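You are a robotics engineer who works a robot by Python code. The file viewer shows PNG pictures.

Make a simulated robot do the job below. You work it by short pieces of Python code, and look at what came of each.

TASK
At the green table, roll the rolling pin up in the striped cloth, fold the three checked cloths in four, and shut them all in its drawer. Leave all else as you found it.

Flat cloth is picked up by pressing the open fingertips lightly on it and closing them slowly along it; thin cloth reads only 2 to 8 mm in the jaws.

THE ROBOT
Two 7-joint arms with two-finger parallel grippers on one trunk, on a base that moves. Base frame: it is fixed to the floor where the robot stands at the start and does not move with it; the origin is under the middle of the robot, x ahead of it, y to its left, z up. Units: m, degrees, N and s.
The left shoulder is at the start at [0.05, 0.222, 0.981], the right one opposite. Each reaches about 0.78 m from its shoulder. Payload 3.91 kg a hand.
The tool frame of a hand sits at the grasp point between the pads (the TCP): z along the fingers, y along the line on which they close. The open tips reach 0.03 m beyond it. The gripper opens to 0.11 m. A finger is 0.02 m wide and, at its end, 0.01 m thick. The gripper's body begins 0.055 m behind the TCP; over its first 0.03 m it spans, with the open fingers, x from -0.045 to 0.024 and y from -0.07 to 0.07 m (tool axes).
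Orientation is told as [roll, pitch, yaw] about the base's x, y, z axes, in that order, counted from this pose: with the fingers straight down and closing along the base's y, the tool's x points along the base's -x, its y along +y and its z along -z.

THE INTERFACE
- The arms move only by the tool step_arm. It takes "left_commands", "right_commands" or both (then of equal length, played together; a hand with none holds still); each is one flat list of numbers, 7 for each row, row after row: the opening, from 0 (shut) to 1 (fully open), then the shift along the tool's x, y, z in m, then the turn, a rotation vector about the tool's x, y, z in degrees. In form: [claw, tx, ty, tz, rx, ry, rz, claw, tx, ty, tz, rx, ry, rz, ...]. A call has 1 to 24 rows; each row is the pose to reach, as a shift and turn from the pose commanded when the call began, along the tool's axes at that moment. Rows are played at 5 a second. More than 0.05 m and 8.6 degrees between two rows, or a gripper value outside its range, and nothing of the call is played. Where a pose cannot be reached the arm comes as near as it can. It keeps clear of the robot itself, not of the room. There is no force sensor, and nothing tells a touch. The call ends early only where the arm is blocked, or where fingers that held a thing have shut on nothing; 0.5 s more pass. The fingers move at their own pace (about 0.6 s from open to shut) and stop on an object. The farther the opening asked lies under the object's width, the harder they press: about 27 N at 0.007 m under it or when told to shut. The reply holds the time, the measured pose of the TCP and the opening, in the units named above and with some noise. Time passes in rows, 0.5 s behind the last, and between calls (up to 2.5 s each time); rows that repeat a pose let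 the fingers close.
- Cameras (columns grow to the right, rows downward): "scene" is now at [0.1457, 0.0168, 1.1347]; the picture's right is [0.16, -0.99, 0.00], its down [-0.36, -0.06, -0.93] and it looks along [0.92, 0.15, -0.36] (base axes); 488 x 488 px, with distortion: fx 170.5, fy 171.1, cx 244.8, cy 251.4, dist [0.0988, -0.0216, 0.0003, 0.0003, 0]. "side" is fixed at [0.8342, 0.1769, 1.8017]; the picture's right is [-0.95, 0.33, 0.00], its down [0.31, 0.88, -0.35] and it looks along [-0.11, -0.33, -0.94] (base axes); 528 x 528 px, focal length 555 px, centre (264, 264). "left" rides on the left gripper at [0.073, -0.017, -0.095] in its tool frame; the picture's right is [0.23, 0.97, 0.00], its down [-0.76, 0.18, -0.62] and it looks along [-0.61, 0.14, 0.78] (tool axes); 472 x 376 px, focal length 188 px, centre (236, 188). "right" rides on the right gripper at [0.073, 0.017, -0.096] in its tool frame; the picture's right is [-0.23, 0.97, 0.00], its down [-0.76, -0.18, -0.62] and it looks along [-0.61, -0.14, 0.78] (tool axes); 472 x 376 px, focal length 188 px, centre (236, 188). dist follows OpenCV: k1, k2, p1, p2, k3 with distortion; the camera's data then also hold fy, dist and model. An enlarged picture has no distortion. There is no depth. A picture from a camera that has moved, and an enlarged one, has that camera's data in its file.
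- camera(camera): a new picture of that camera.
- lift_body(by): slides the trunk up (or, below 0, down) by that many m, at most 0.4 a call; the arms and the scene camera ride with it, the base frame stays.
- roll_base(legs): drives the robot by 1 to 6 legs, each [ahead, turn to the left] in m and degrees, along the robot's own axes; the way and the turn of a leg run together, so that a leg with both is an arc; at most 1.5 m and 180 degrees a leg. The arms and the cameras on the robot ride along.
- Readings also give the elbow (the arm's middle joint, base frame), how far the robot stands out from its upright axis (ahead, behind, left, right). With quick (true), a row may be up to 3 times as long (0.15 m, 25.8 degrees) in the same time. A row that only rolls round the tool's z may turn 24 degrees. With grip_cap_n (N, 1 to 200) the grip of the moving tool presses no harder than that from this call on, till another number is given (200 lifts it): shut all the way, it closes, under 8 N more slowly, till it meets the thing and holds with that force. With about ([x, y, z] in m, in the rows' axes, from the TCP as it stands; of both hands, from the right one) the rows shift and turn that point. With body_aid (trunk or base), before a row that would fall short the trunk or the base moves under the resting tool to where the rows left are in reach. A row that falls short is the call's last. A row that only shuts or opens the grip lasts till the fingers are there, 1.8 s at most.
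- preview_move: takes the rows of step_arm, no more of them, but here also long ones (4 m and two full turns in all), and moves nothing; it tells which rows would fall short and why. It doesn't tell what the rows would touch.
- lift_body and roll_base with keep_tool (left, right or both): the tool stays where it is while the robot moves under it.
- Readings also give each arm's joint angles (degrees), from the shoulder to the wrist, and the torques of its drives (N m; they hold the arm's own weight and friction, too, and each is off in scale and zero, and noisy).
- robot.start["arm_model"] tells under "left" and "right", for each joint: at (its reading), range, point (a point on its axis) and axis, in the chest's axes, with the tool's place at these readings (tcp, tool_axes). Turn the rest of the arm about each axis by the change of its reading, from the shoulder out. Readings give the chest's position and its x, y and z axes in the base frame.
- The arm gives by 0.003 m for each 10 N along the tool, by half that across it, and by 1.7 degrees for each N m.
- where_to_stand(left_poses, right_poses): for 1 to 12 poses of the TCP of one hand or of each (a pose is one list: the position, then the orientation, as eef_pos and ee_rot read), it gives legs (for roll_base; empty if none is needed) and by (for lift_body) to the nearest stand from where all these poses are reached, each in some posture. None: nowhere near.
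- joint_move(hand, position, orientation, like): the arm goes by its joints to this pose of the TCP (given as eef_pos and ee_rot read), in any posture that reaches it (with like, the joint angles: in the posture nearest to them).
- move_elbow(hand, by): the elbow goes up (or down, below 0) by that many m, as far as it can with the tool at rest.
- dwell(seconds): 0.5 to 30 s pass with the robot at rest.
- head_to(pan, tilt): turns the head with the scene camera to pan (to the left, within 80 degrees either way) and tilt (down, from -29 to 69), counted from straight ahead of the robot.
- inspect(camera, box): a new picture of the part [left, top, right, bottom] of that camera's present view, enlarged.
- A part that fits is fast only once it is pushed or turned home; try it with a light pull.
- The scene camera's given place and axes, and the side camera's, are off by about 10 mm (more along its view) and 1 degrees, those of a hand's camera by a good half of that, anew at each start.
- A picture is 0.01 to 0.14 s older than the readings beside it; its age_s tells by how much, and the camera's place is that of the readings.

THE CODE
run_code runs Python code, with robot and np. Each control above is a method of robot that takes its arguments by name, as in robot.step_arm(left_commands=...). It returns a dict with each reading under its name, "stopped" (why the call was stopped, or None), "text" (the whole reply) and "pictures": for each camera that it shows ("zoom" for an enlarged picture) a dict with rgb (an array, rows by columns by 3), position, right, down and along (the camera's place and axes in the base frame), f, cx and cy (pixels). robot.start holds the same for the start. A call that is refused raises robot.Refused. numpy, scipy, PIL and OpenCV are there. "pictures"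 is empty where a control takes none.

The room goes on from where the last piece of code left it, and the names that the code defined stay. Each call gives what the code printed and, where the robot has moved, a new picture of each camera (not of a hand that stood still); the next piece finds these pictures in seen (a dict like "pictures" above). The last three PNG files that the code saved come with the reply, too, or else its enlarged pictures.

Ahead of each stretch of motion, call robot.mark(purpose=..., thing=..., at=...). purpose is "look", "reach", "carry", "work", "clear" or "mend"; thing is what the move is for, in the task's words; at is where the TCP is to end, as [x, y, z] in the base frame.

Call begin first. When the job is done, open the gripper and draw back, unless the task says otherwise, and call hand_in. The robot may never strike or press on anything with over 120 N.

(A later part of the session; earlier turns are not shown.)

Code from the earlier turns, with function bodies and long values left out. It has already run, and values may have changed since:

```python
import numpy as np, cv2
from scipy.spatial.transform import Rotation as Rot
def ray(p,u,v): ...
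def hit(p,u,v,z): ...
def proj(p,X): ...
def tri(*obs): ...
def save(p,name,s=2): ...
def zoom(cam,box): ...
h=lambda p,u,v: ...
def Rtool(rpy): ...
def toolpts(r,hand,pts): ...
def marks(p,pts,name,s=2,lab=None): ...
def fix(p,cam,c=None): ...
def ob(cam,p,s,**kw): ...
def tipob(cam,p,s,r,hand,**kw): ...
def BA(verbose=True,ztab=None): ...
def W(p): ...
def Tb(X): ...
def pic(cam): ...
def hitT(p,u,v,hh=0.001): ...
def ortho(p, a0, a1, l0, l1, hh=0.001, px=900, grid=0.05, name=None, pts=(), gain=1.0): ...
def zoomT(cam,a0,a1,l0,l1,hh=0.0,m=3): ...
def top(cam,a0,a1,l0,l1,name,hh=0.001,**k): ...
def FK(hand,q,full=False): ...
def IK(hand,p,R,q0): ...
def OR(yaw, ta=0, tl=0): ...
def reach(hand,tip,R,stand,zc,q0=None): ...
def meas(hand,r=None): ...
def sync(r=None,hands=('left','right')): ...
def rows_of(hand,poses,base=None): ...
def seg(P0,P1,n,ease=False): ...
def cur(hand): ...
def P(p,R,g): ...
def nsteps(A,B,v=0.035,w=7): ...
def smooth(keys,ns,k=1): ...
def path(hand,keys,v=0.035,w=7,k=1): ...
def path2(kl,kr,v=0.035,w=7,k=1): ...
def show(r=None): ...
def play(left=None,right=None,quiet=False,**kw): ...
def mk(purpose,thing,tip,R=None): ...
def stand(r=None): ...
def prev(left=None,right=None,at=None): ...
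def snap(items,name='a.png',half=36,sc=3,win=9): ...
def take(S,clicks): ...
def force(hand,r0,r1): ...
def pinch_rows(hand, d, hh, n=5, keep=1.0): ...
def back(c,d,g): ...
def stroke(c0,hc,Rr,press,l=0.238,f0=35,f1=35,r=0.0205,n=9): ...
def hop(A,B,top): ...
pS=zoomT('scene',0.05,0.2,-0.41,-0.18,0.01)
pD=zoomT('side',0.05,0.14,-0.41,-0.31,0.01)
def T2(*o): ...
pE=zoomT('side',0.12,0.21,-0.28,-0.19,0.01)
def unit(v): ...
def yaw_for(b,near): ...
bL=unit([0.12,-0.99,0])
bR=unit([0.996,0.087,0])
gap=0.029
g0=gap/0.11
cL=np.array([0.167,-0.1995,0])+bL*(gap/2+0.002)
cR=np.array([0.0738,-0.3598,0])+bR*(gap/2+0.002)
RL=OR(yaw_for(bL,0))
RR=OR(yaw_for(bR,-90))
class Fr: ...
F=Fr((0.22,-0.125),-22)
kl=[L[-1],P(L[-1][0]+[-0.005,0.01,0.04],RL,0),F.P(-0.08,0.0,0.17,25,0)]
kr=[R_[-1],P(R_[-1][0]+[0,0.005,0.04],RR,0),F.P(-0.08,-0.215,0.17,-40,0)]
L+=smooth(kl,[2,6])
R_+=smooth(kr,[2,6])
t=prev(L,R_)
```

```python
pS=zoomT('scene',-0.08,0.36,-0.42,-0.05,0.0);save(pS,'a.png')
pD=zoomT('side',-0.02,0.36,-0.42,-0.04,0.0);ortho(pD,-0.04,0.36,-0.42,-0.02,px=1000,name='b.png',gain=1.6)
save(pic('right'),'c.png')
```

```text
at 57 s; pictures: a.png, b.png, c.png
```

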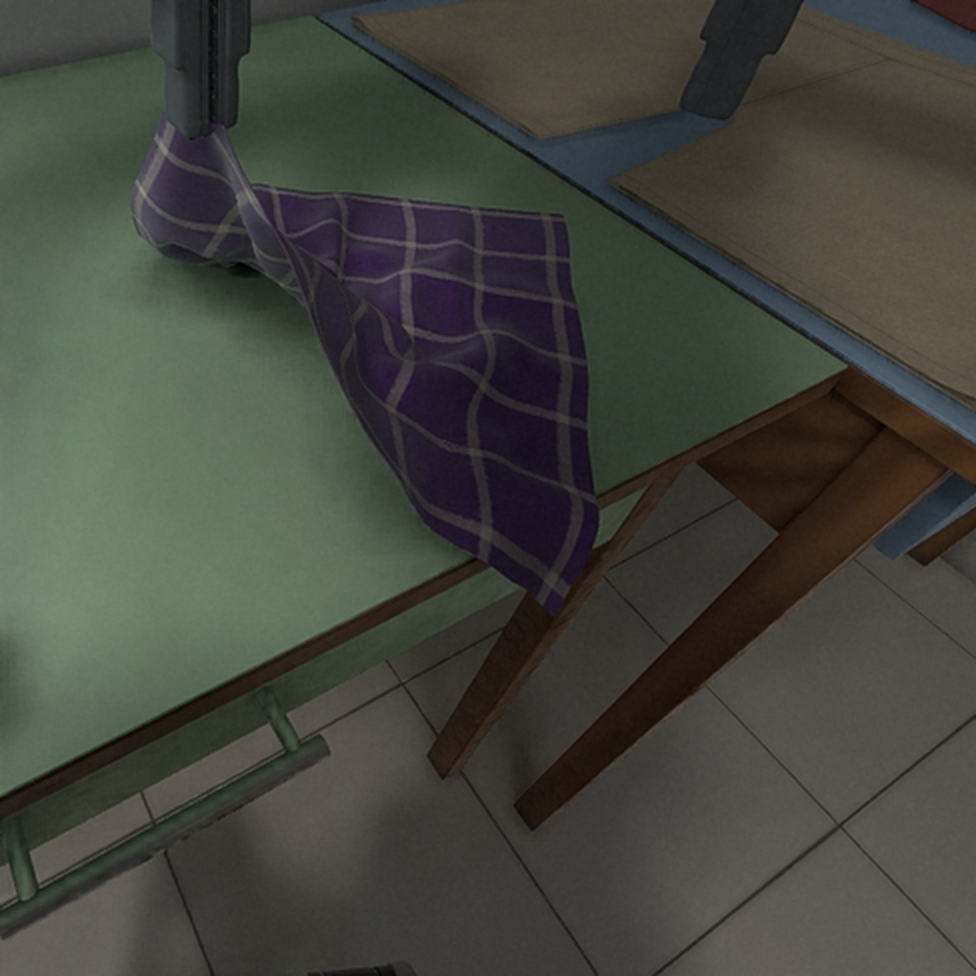

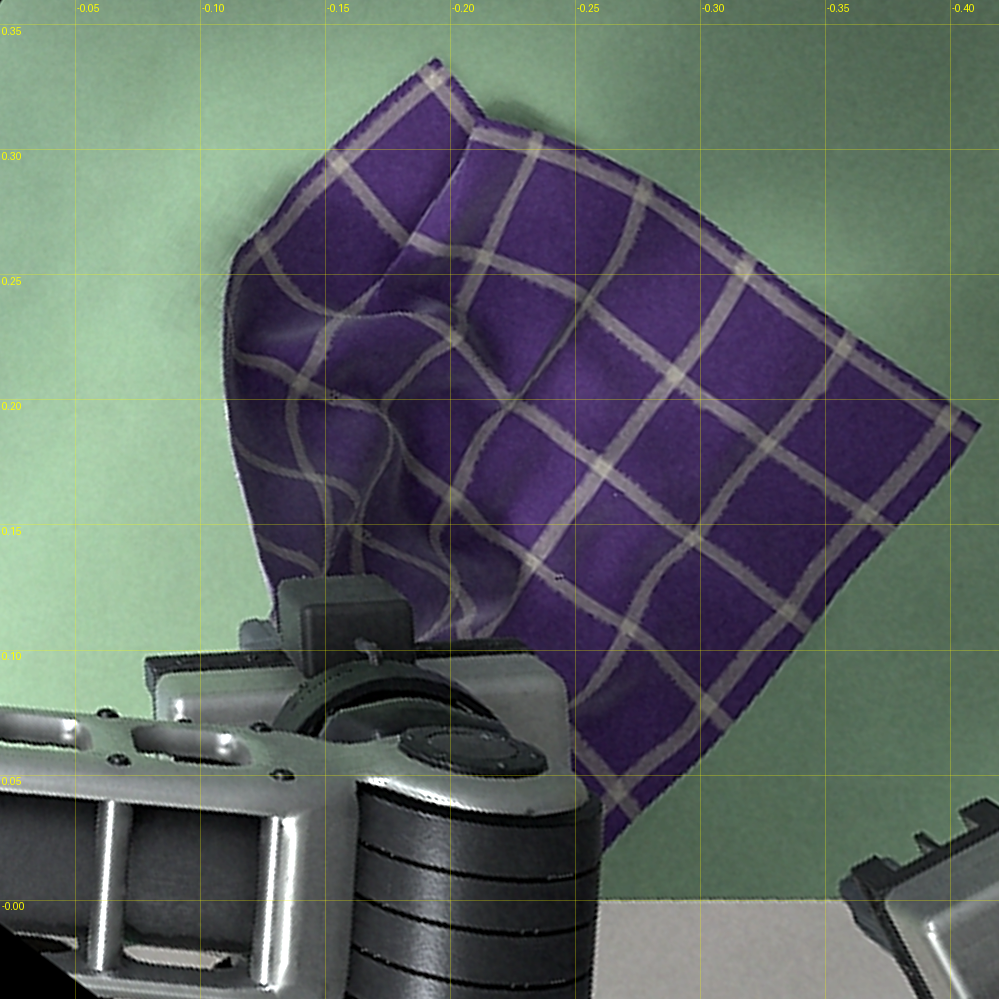

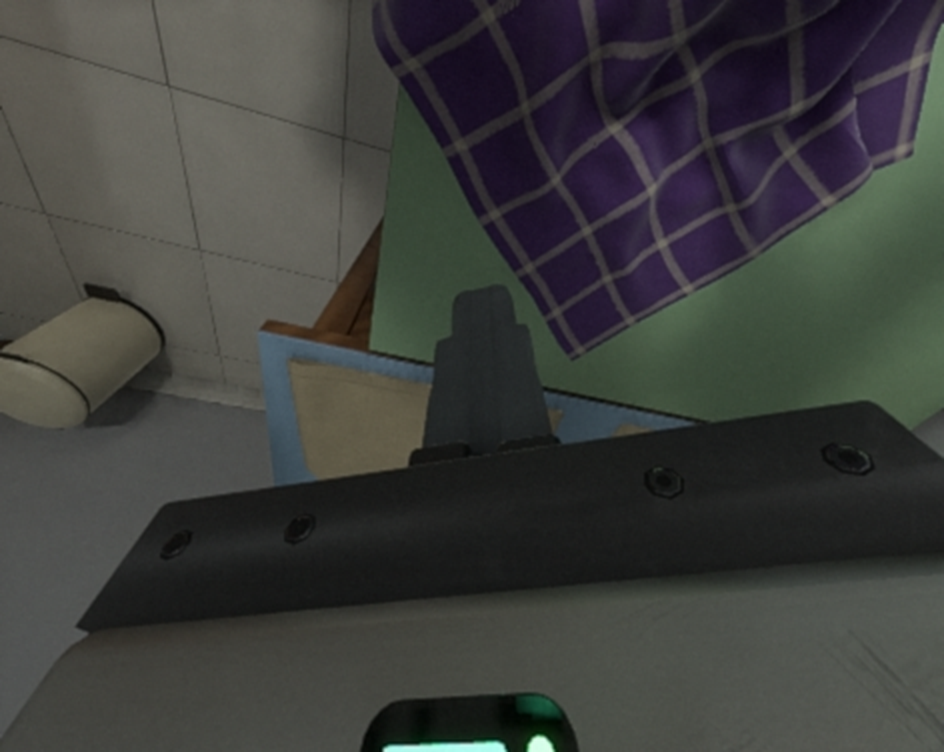

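```python
RL=cur('left')[1]
L=seg(cur('left'),P([0.232,-0.035,0.16],RL,0),6,True)
R_=seg(cur('right'),P([0.035,-0.235,0.10],OR(-70),.31),6,True)
t=prev(L,R_)
if 'every row' in t:
    mk('mend','checked cloth',L[-1][0]);play(L,R_)
    pS=zoomT('scene',-0.04,0.36,-0.38,-0.0,0.0);save(pS,'a.png');ortho(pS,-0.04,0.2,-0.3,-0.06,px=960,name='b.png',gain=1.6,grid=0.02)
```

```text
every row is in reach
left tip [ 0.2321 -0.0351  0.16  ] err mm [ 0.1 -0.1  0. ] deg 0.3 w 0.002 q [115  18 -97  77 -67  96 -96] tq [12.61, -0.22, 4.62, -1.99, -0.03, 0.06, -0.11]
right tip [ 0.035  -0.2352  0.1002] err mm [-0.  -0.2  0.2] deg 0.2 w 0.034 q [ 128   50 -116  118  -67   84  -71] tq [9.73, -2.21, 5.31, -2.17, 0.15, -0.03, 0.01]
t 58.7 stopped None chest [0.2554, 0.0498, 1.0419]
at 59 s; pictures: scene, right, left, side, a.png, b.png
```

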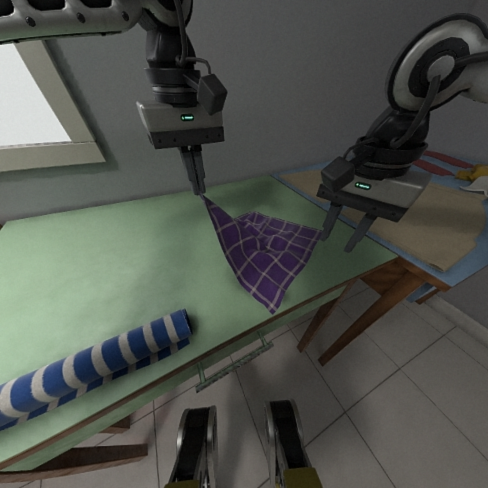

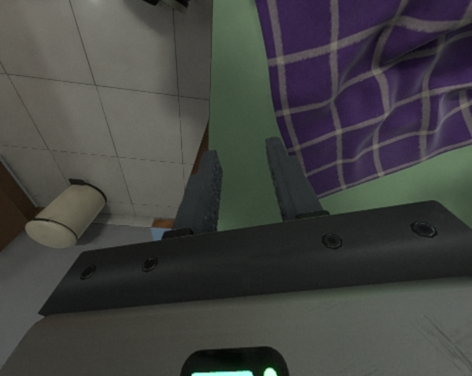

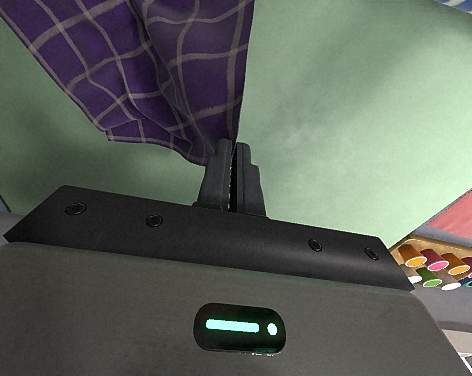

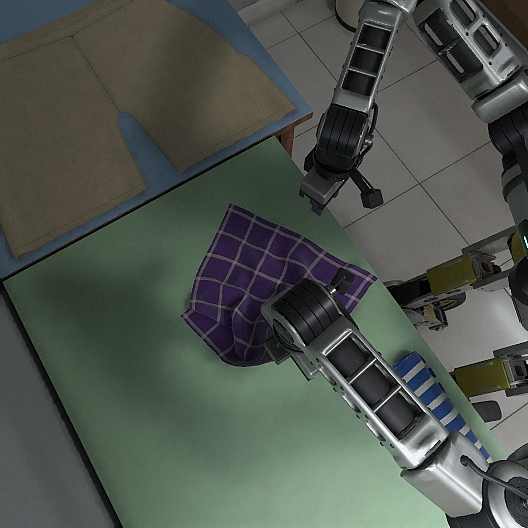

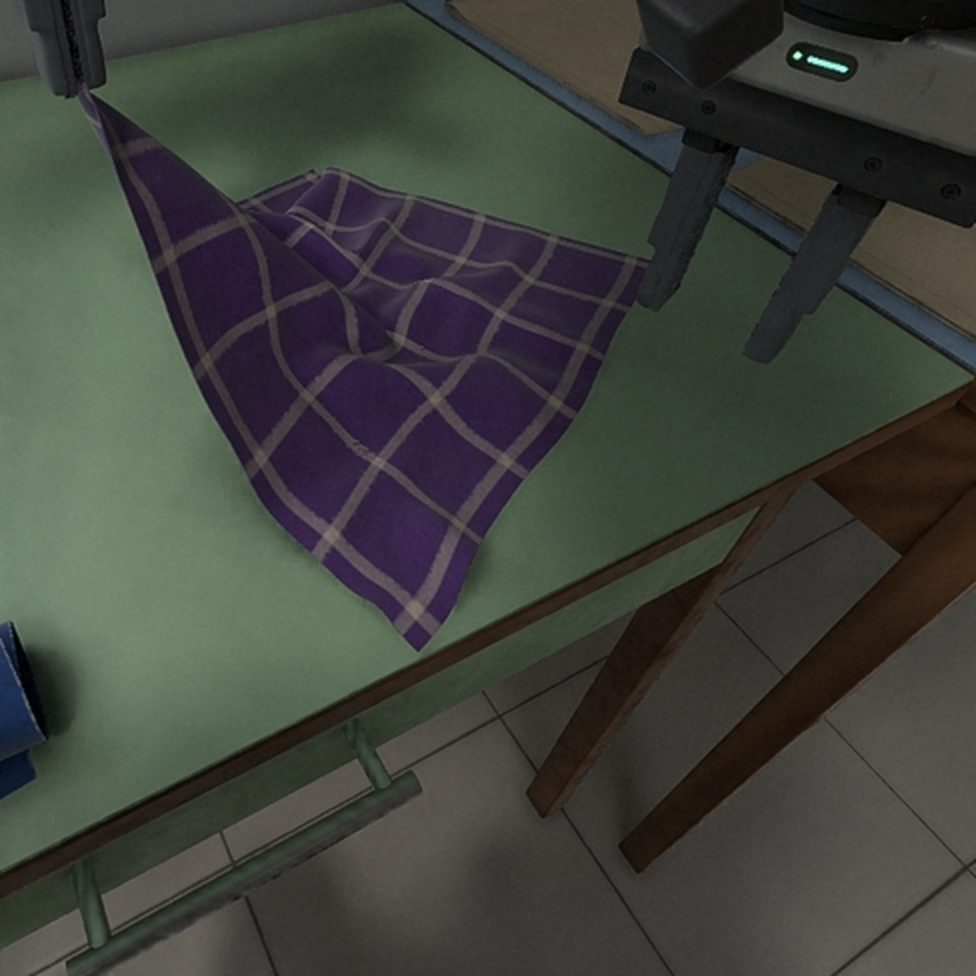

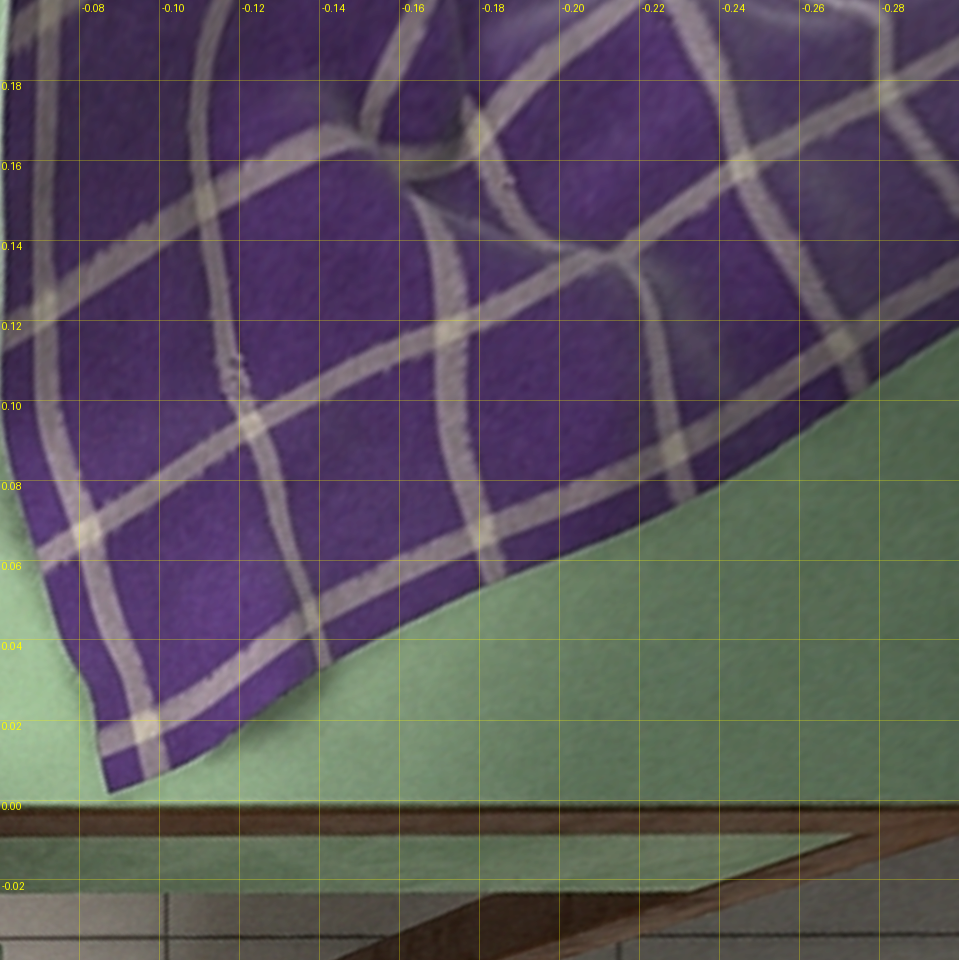

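```python
pD=top('side',-0.02,0.08,-0.15,-0.05,'b.png',px=600,grid=0.01,gain=1.6)
bR=unit([0.92,-0.39,0]);gap=0.034;g0=gap/0.11
cR=np.array([0.003,-0.087,0])+bR*(gap/2+0.008);RR=OR(yaw_for(bR,-90))
R_=path('right',[P(cR+[0,-0.02,0.06],RR,g0),P(cR+[0,0,0.025],RR,g0)],k=1);R_+=seg(R_[-1],P(cR+[0,0,0.0005],RR,g0),3,True)
t=prev(right=R_)
if 'every row' in t:
    mk('mend','checked cloth',cR);play(right=R_)
    save(zoom('right',[150,80,330,230]),'a.png')
```

```text
every row is in reach
left tip [ 0.2315 -0.0352  0.1606] err mm [-0.5 -0.2  0.6] deg 0.2 w 0.002 q [116  18 -99  77 -66  95 -96] tq [12.18, 0.96, 4.56, -1.62, -0.05, -0.15, -0.09]
right tip [ 0.0259 -0.0968  0.0031] err mm [-0.1  0.   2.6] deg 0.1 w 0.034 q [ 123   23 -122  126  -74   59    1] tq [8.0, -1.25, 2.57, -1.4, -0.1, -0.36, 0.11]
t 61.6 stopped None chest [0.2549, 0.05, 1.0417]
at 62 s; pictures: scene, right, side, b.png, a.png
```

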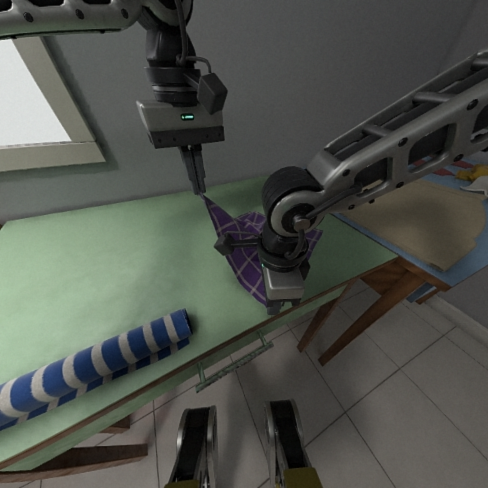

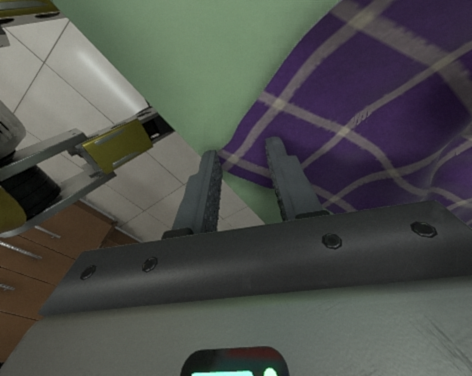

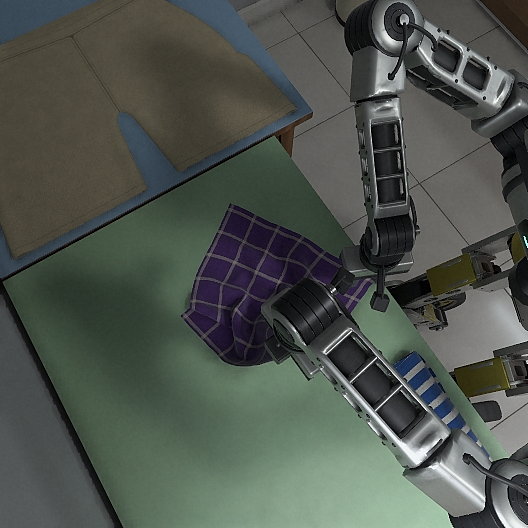

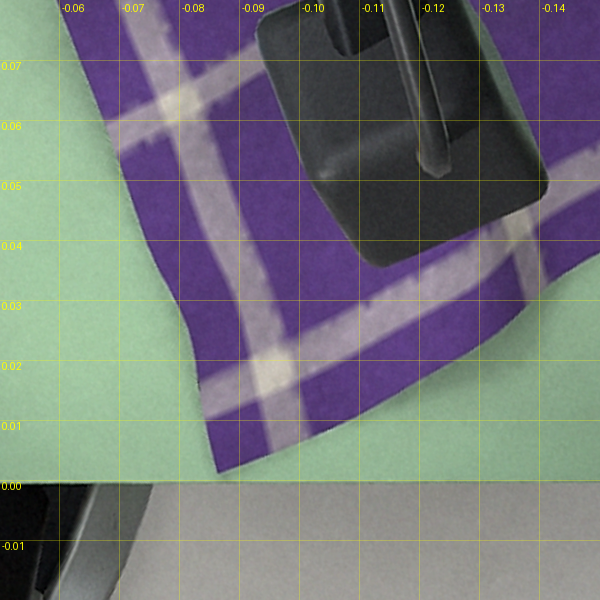

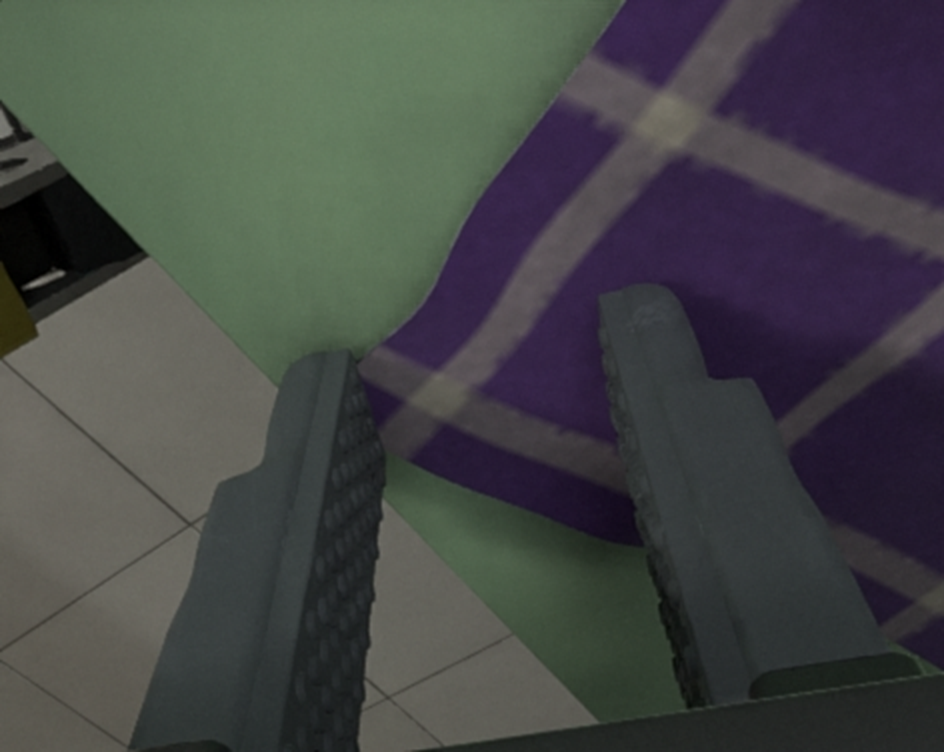

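```python
R_=pinch_rows('right',bR,0.0005,n=5);R_+=[P(R_[-1][0]+[0.002,-0.002,0.015],RR,0)]
mk('work','checked cloth',R_[-1][0]);r=play(right=R_)
F=Fr((0.235,-0.14),-18)
if r['right_grip_width']>0.001:
    L,R_=path2([P([0.19,0.0,0.23],F.O(30),0),F.P(-0.17,0.128,0.315,35,0,10)],[P([0.04,-0.17,0.15],F.O(-70),0),F.P(-0.17,-0.128,0.315,-40,0,10)],v=0.03,k=2)
    print([round(np.linalg.norm(a[0]-b[0]),3) for a,b in zip(L,R_)])
    t=prev(L,R_)
    if 'every row' in t:
        mk('work','checked cloth',L[-1][0]);play(L,R_)
```

```text
left tip [ 0.2317 -0.0349  0.1603] err mm [-0.3  0.1  0.3] deg 0.2 w 0.002 q [116  18 -99  77 -66  95 -96] tq [12.99, -0.06, 4.69, -1.77, 0.03, -0.06, -0.09]
right tip [ 0.0418 -0.1044  0.0157] err mm [-0.1  0.2  0.2] deg 0.3 w 0.0014 q [ 123   24 -121  123  -71   62   -4] tq [11.28, 0.28, 4.44, -2.07, 0.09, 0.06, 0.03]
t 63.4 stopped None chest [0.2554, 0.0499, 1.0413]
[np.float64(0.242), np.float64(0.238), np.float64(0.236), np.float64(0.236), np.float64(0.237), np.float64(0.238), np.float64(0.238), np.float64(0.24), np.float64(0.243), np.float64(0.249), np.float64(0.256)]
every row is in reach
left tip [0.113  0.0345 0.3148] err mm [ 0.1  0.2 -0.2] deg 0.3 w 0.002 q [140  27 -89  96 -52 105 -67] tq [7.84, -0.58, 3.55, -3.05, -0.12, -0.17, -0.02]
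right tip [ 0.0334 -0.2098  0.315 ] err mm [-0.3 -0.6 -0. ] deg 0.2 w 0.0014 q [143  42 -96  98 -54 106 -84] tq [9.42, -2.63, 3.84, -3.45, -0.09, 0.0, 0.11]
t 66.2 stopped None chest [0.2556, 0.05, 1.0417]
at 66 s; pictures: scene, right, left, side
```

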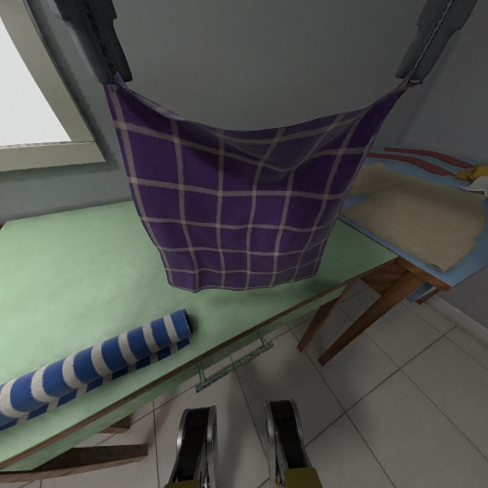

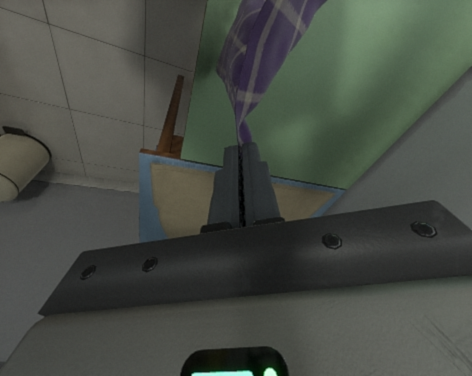

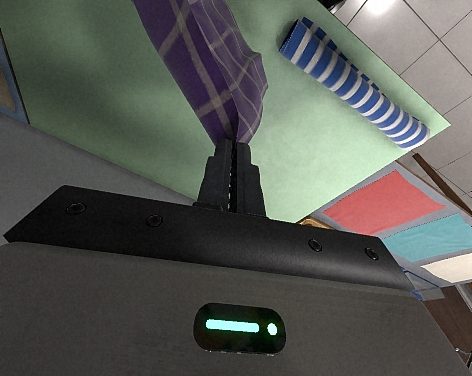

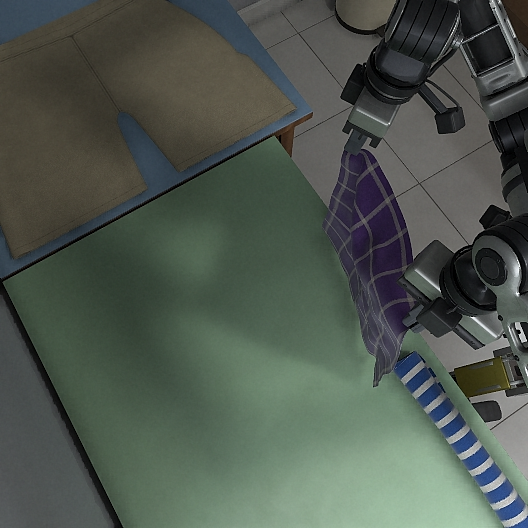

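```python
pS=fix(zoom('scene',[80,10,440,330]),'scene');save(pS,'a.png')
pD=fix(zoom('side',[250,130,520,400]),'side');save(pD,'b.png')
a=zoom('scene',[80,50,170,140]);b=zoom('scene',[360,50,450,140]);save(np.hstack([a['rgb'],b['rgb']]),'c.png',1)
```

```text
at 69 s; pictures: a.png, b.png, c.png
```

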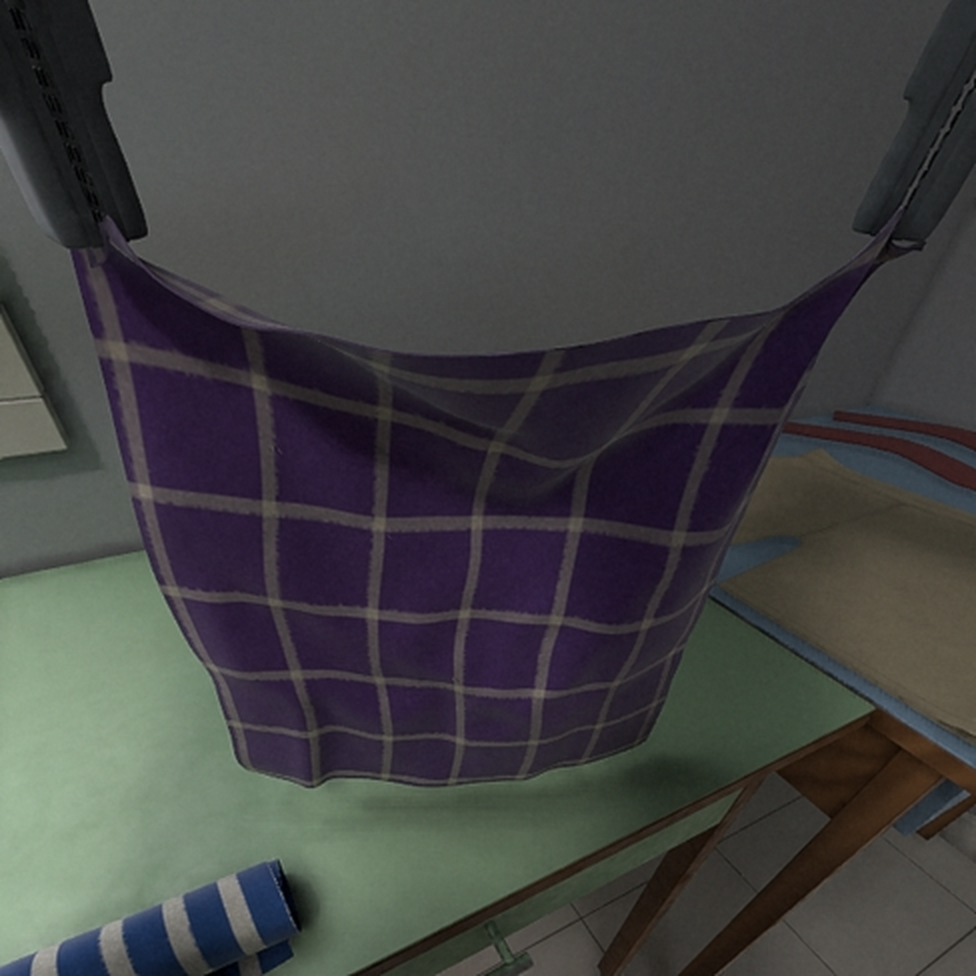

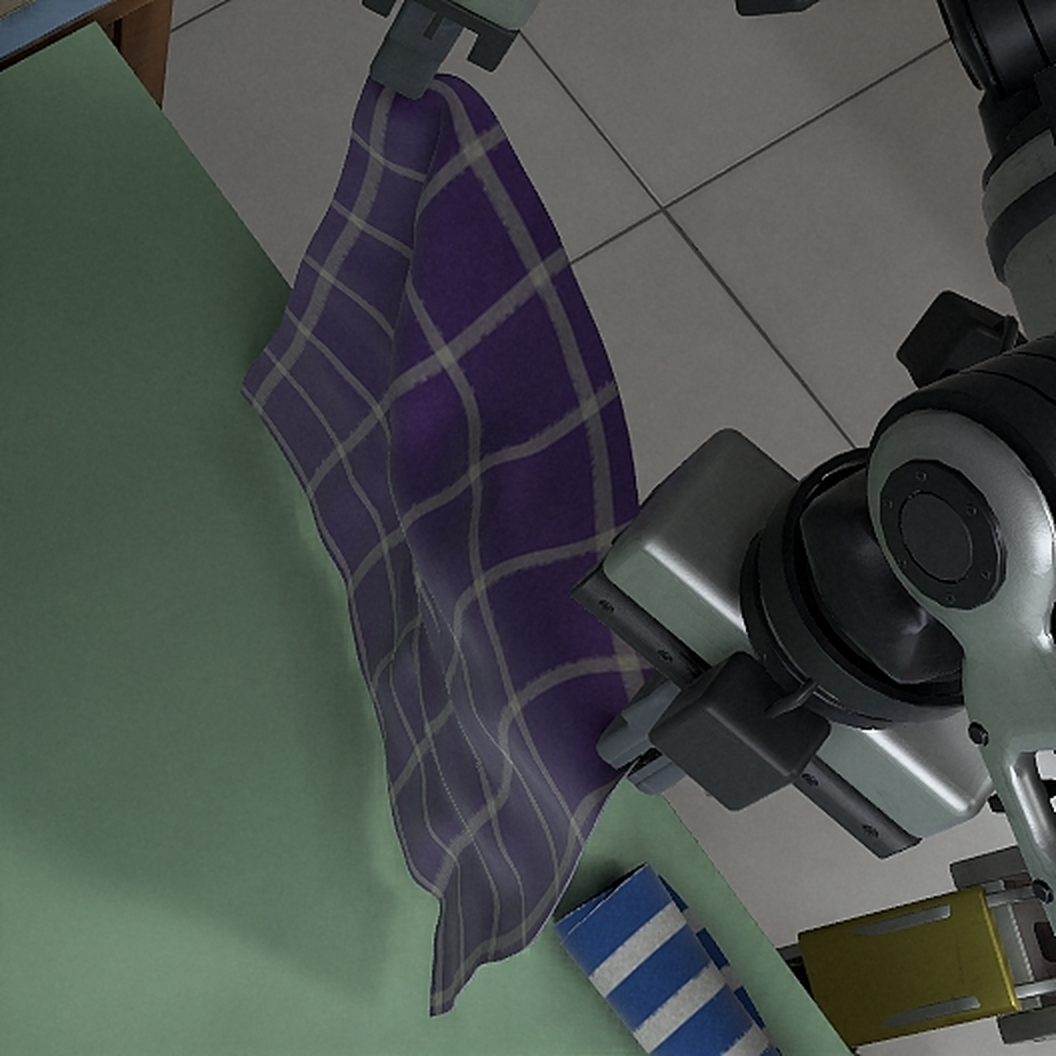

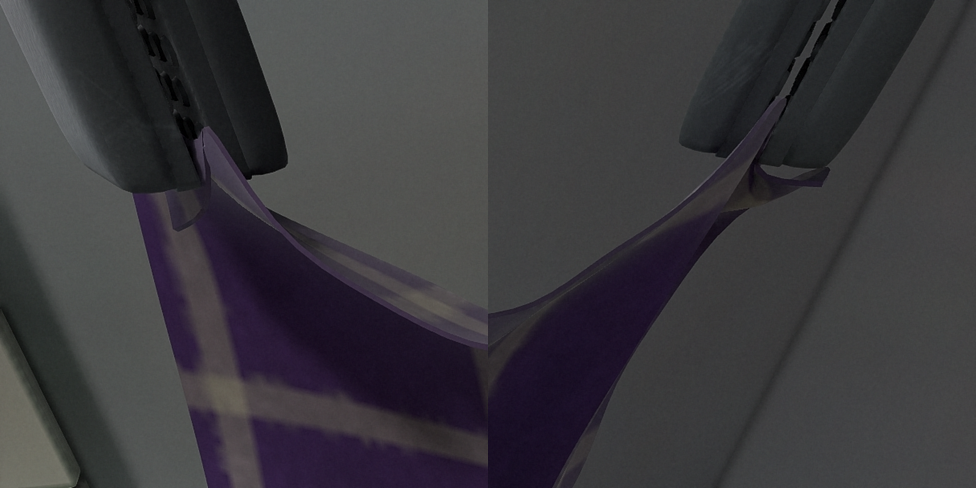

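```python
for o in [((pS,2,241,768),(pD,2,432,1015)),((pS,2,645,741),(pD,2,241,390)),((pS,2,456,783),(pD,2,372,690)),((pS,2,556,351),(pD,2,612,384)),((pS,2,381,351),(pD,2,637,527)),((pS,2,718,321),(pD,2,567,255))]:
    X,e=T2(*o);print(F.inv(X),e)
```

```text
[-0.1406  0.1696  0.03  ] [0.0014, 0.0014]
[-0.1428 -0.1414  0.0105] [0.0005, 0.0005]
[-0.1614  0.0173  0.0092] [0.0007, 0.0007]
[-0.2122 -0.0029  0.2903] [0.0, 0.0]
[-0.2035  0.0485  0.2898] [0.0007, 0.0007]
[-0.2107 -0.0518  0.2962] [0.0001, 0.0001]
at 69 s; pictures: none, as the robot has not moved
```

```python
hv=0.137
def both(F,ks,hv,g=0,v0=0): 
    return [F.P(u,v0+hv,hh,y,g,t) for u,hh,y,t in ks],[F.P(u,v0-hv,hh,-y,g,t) for u,hh,y,t in ks]
kl,kr=both(F,[(-0.15,0.30,35,10),(-0.06,0.215,35,10),(0.045,0.135,35,10)],hv)
L,R_=path2(kl,kr,v=0.022)
t=prev(L,R_)
if 'every row' in t:
    mk('work','checked cloth',L[-1][0]);play(L,R_)
    pS=zoomT('scene',0.0,0.34,-0.33,0.1,0.0);save(pS,'a.png');ortho(pS,0,0.36,-0.34,0.11,px=900,name='b.png',gain=1.5)
```

```text
every row is in reach
left tip [ 0.3198 -0.0235  0.1344] err mm [-0.3  0.2 -0.6] deg 0.3 w 0.002 q [ 113   21 -102   72  -77   87  -91] tq [13.82, 0.99, 4.58, -1.57, -0.25, -0.22, -0.04]
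right tip [ 0.2357 -0.284   0.1348] err mm [ 0.2  0.2 -0.2] deg 0.1 w 0.0014 q [ 114   26 -106   68  -74   85 -110] tq [15.99, -0.19, 5.0, -2.05, -0.19, -0.15, 0.08]
t 72.3 stopped None chest [0.2553, 0.0499, 1.0416]
at 72 s; pictures: scene, right, left, side, a.png, b.png
```

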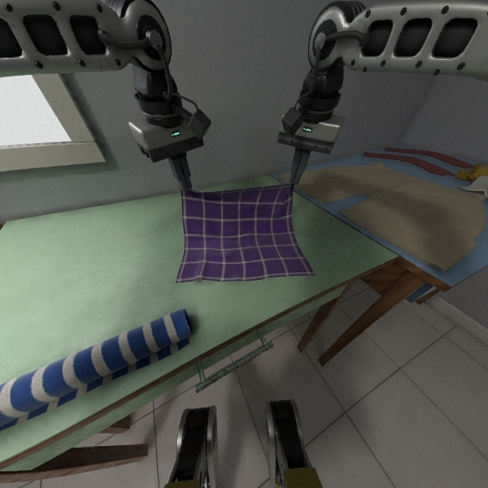

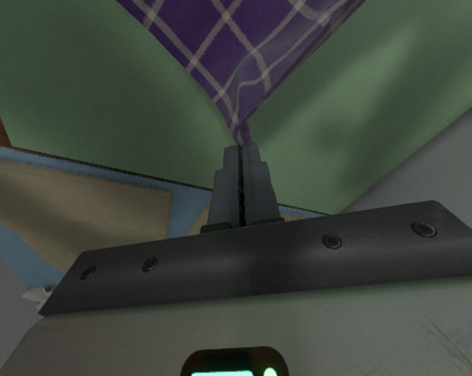

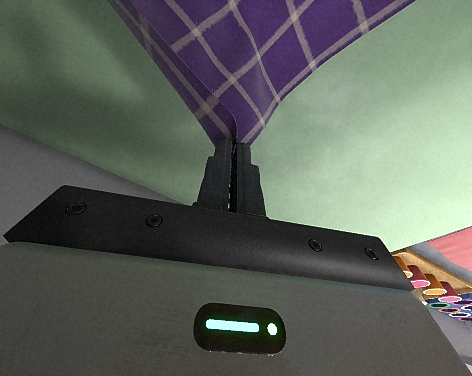

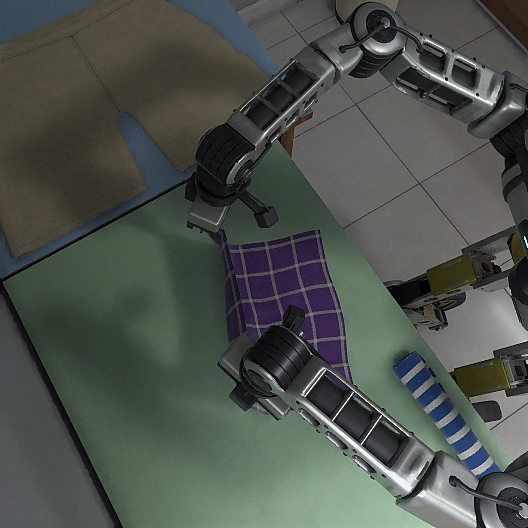

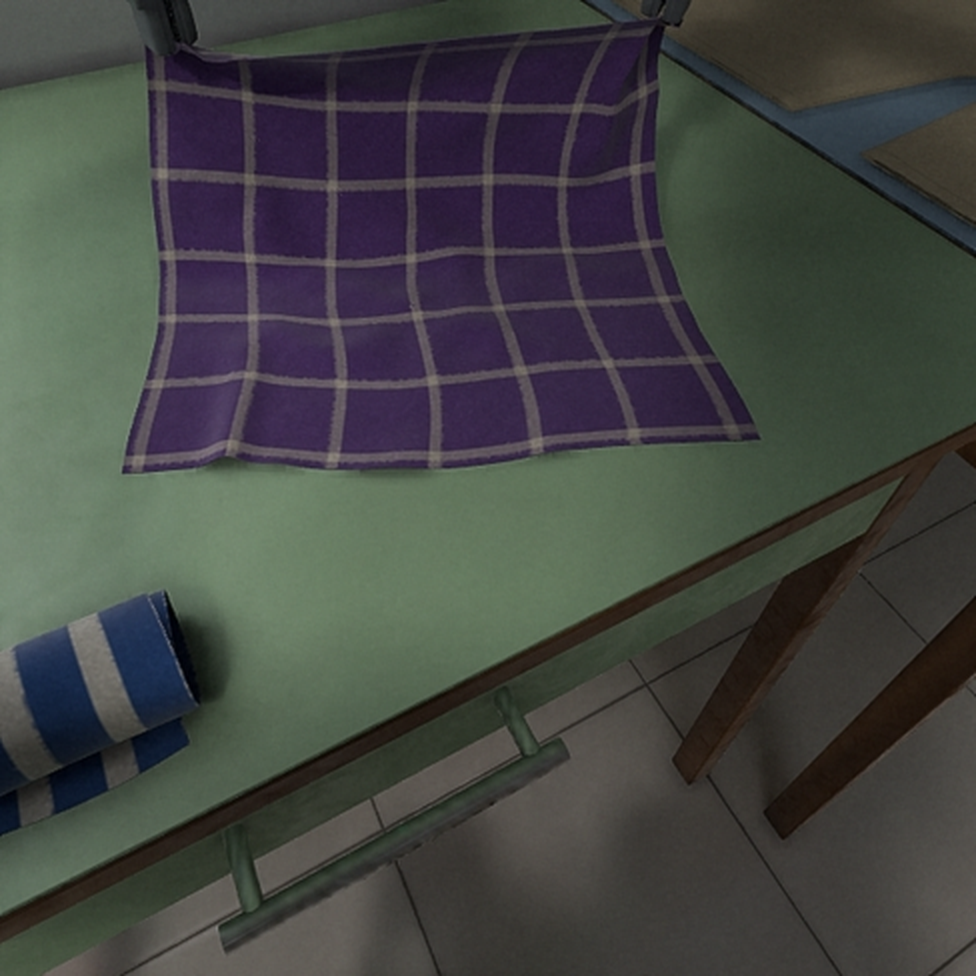

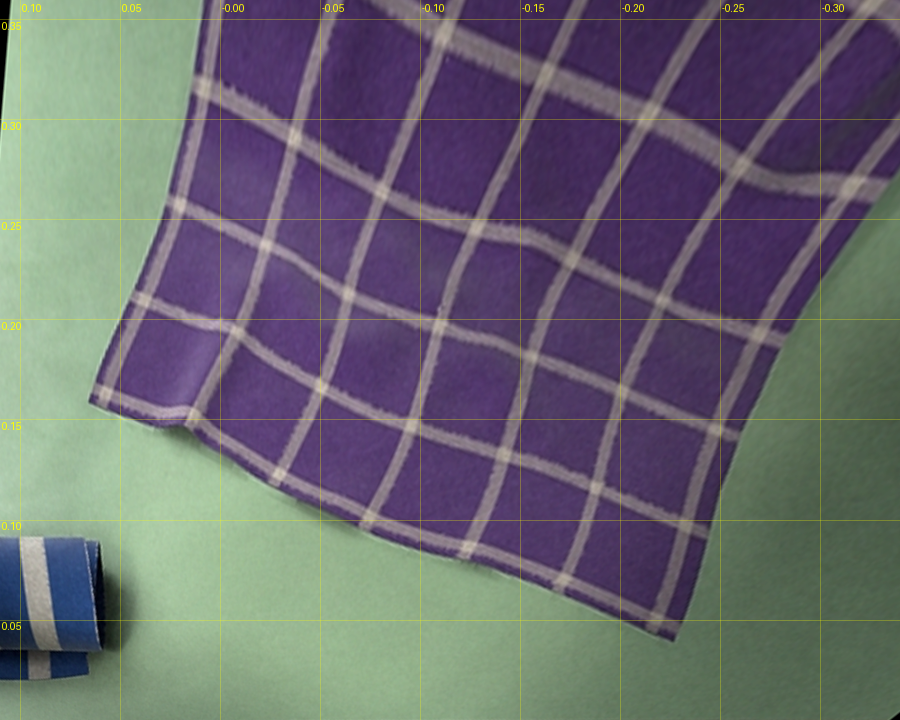

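```python
G=Fr((0.099,-0.0805),-21)
print(G.inv(cur('left')[0]),G.inv(cur('right')[0]),G.inv([0.158,0.066,0]),G.inv([0.040,-0.227,0]))
ks=[(0.175,0.134,9),(0.15,0.131,8),(0.122,0.123,7),(0.095,0.109,6),(0.07,0.090,5),(0.05,0.068,4),(0.034,0.045,2),(0.024,0.025,1),(0.020,0.013,0)]
L=[G.P(u-0.004,0.134+0.004*i/8,hh,38+0.7*i,0,t) for i,(u,hh,t) in enumerate(ks)]
R_=[G.P(u+0.004,-0.140+0.004*i/8,hh,-32-1.3*i,0,t) for i,(u,hh,t) in enumerate(ks)]
t=prev(L,R_)
if 'every row' in t:
    mk('work','checked cloth',L[-1][0]);play(L,R_)
    pS=zoomT('scene',0.0,0.34,-0.33,0.1,0.0);save(pS,'a.png');save(pic('left'),'b.png');save(pic('right'),'c.png')
```

```text
[0.1861 0.1324 0.135 ] [ 0.2004 -0.1413  0.135 ] [0.0026 0.1579 0.    ] [-0.0026 -0.1579  0.    ]
every row is in reach
left tip [0.1633 0.0424 0.0131] err mm [-0.1 -0.2  0.1] deg 0.2 w 0.002 q [ 108   34 -109  114  -79   77  -60] tq [10.56, -1.32, 5.1, -1.09, 0.05, -0.02, -0.1]
right tip [ 0.0719 -0.216   0.0124] err mm [-0.8  0.1 -0.6] deg 0.0 w 0.0014 q [ 113   43 -116  114  -78   75  -73] tq [12.3, -0.92, 5.09, -1.05, 0.0, -0.04, 0.08]
t 74.9 stopped None chest [0.2554, 0.0499, 1.0405]
at 75 s; pictures: scene, right, left, side, a.png, b.png, c.png
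```

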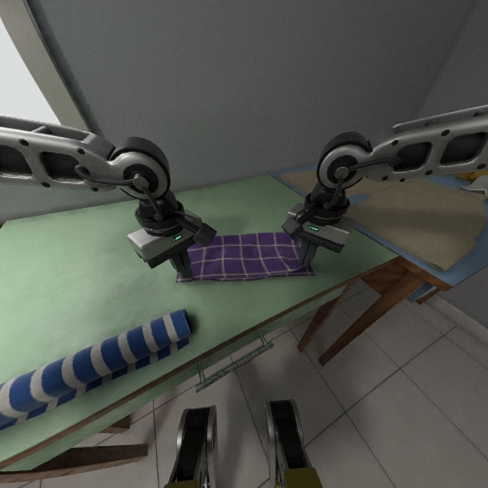

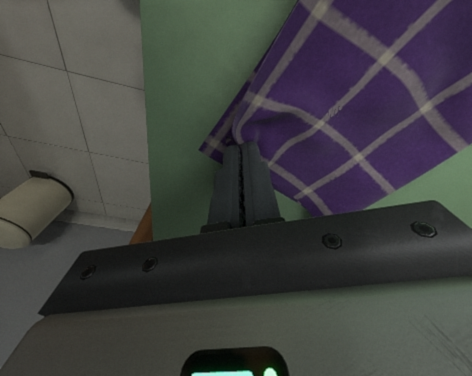

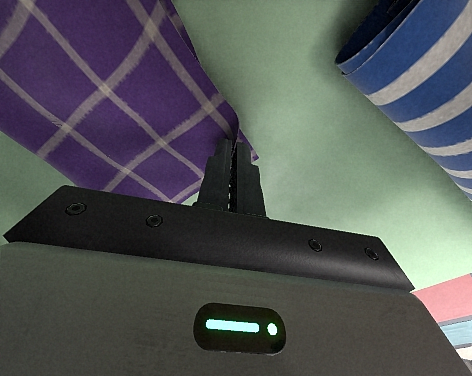

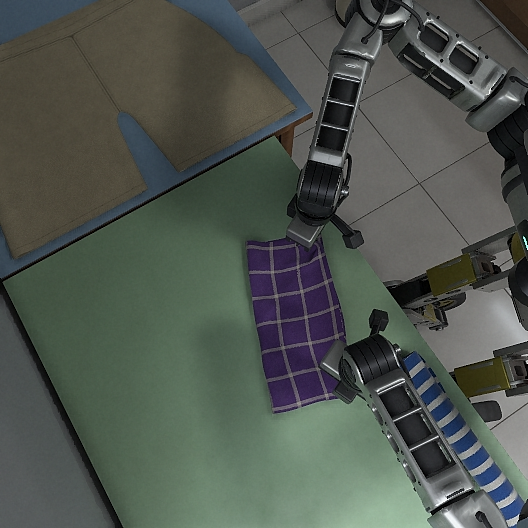

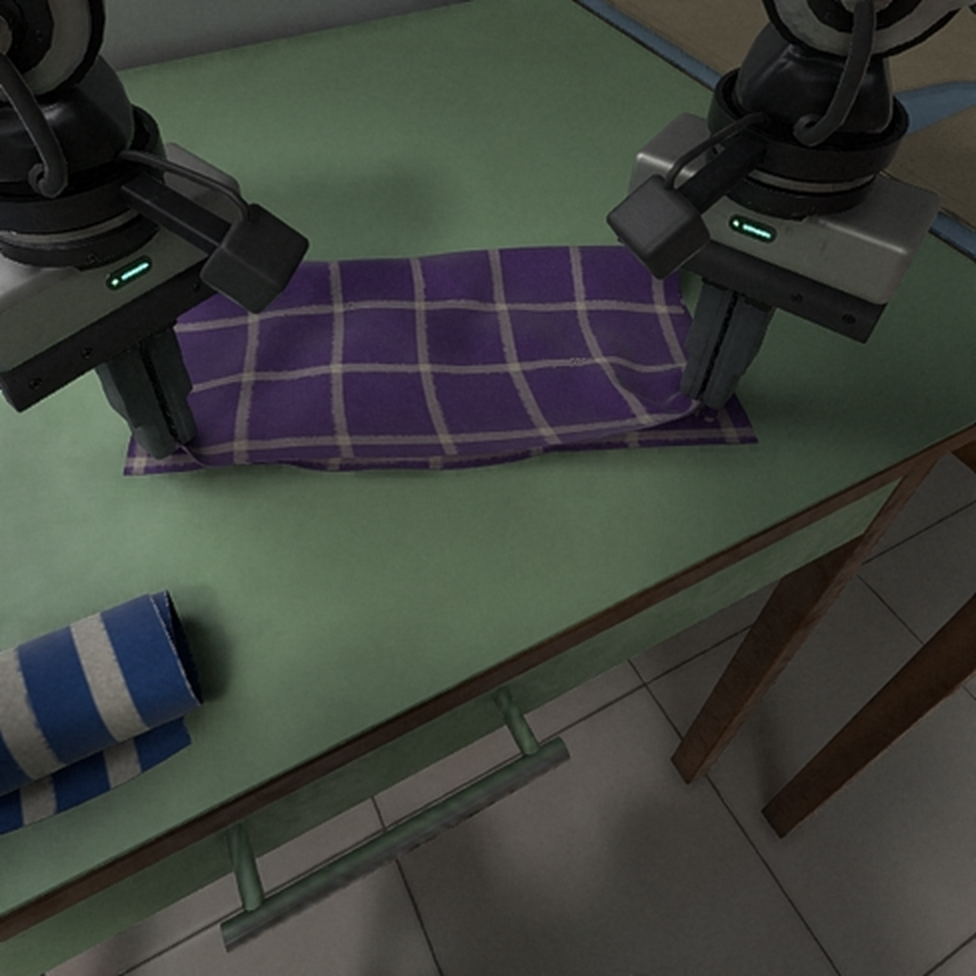

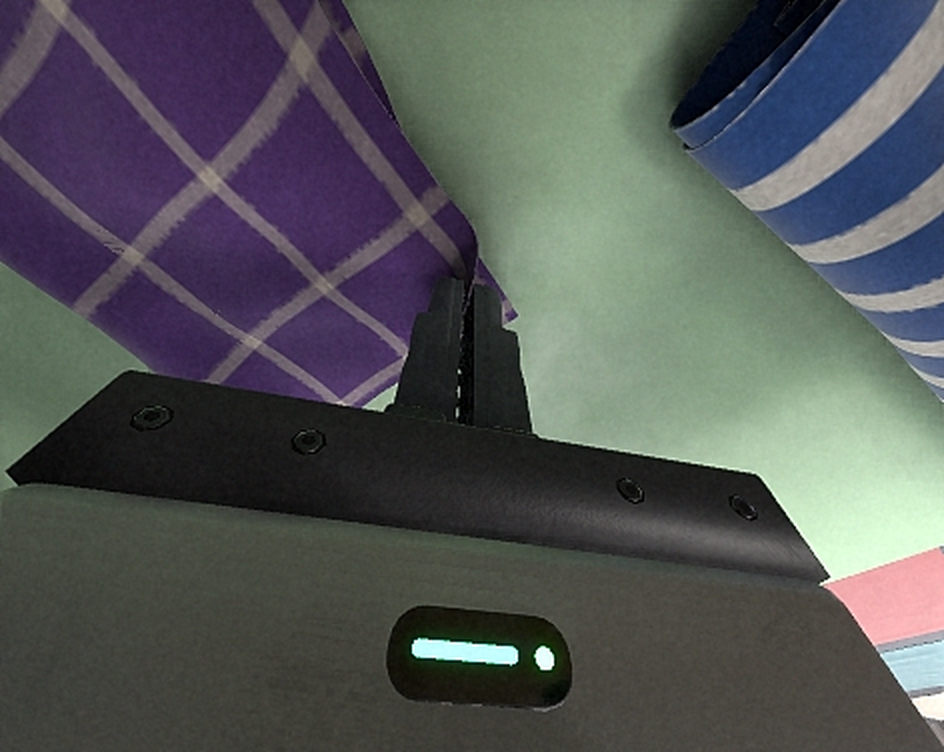

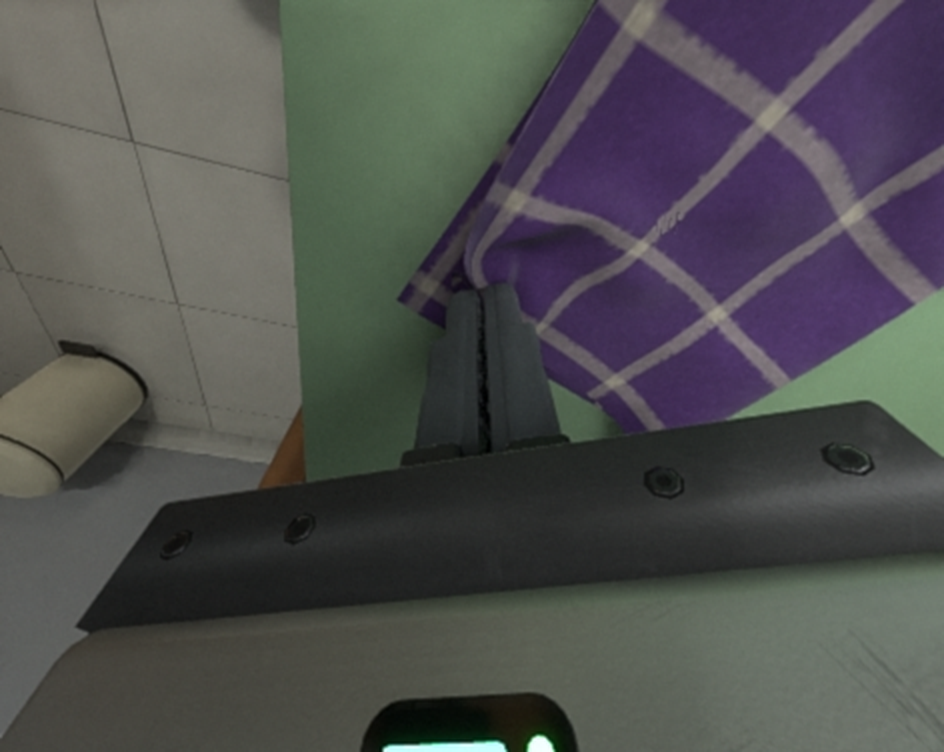

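```python
def release_rows(hand,out,hh,wid=0.026,up=0.05):
    p,R,g=cur(hand);out=np.array(out,float);o=[]
    q=p.copy();q[2]=hh;o.append(P(q,R,0))
    for w in(0.013,wid):
        o.append(P(q+out*(w-0.002)/2,R,w/0.11))
    e=o[-1][0]
    return o+[P(e+[0,0,up*.3],R,wid/.11),P(e+[0,0,up],R,wid/.11)]
L=release_rows('left',G.R@unit([-1,1,0]),0.0052);R_=release_rows('right',G.R@unit([-1,-1,0]),0.0052)
L+=seg(L[-1],P(G.p(-0.03,0.19,0.11),L[-1][1],.3),2);R_+=seg(R_[-1],P(G.p(-0.03,-0.19,0.11),R_[-1][1],.3),2)
mk('clear','checked cloth',L[-1][0]);play(L,R_)
pS=zoomT('scene',0.0,0.34,-0.33,0.1,0.0);save(pS,'a.png');pD=top('side',0,0.36,-0.34,0.11,'b.png',hh=0.003,gain=1.5)
```

```text
left tip [0.1395 0.1071 0.1099] err mm [ 0.4 -0.5 -0.1] deg 0.3 w 0.033 q [ 122   48 -103  124  -66   88  -62] tq [8.12, -2.99, 4.13, -1.66, 0.1, 0.03, -0.05]
right tip [ 0.0023 -0.2472  0.1101] err mm [-0.6 -0.1  0.1] deg 0.1 w 0.0326 q [ 128   58 -111  123  -68   90  -78] tq [9.9, -2.75, 5.08, -2.11, -0.02, 0.12, 0.11]
t 76.8 stopped None chest [0.2557, 0.0499, 1.0411]
at 77 s; pictures: scene, right, left, side, a.png, b.png
```

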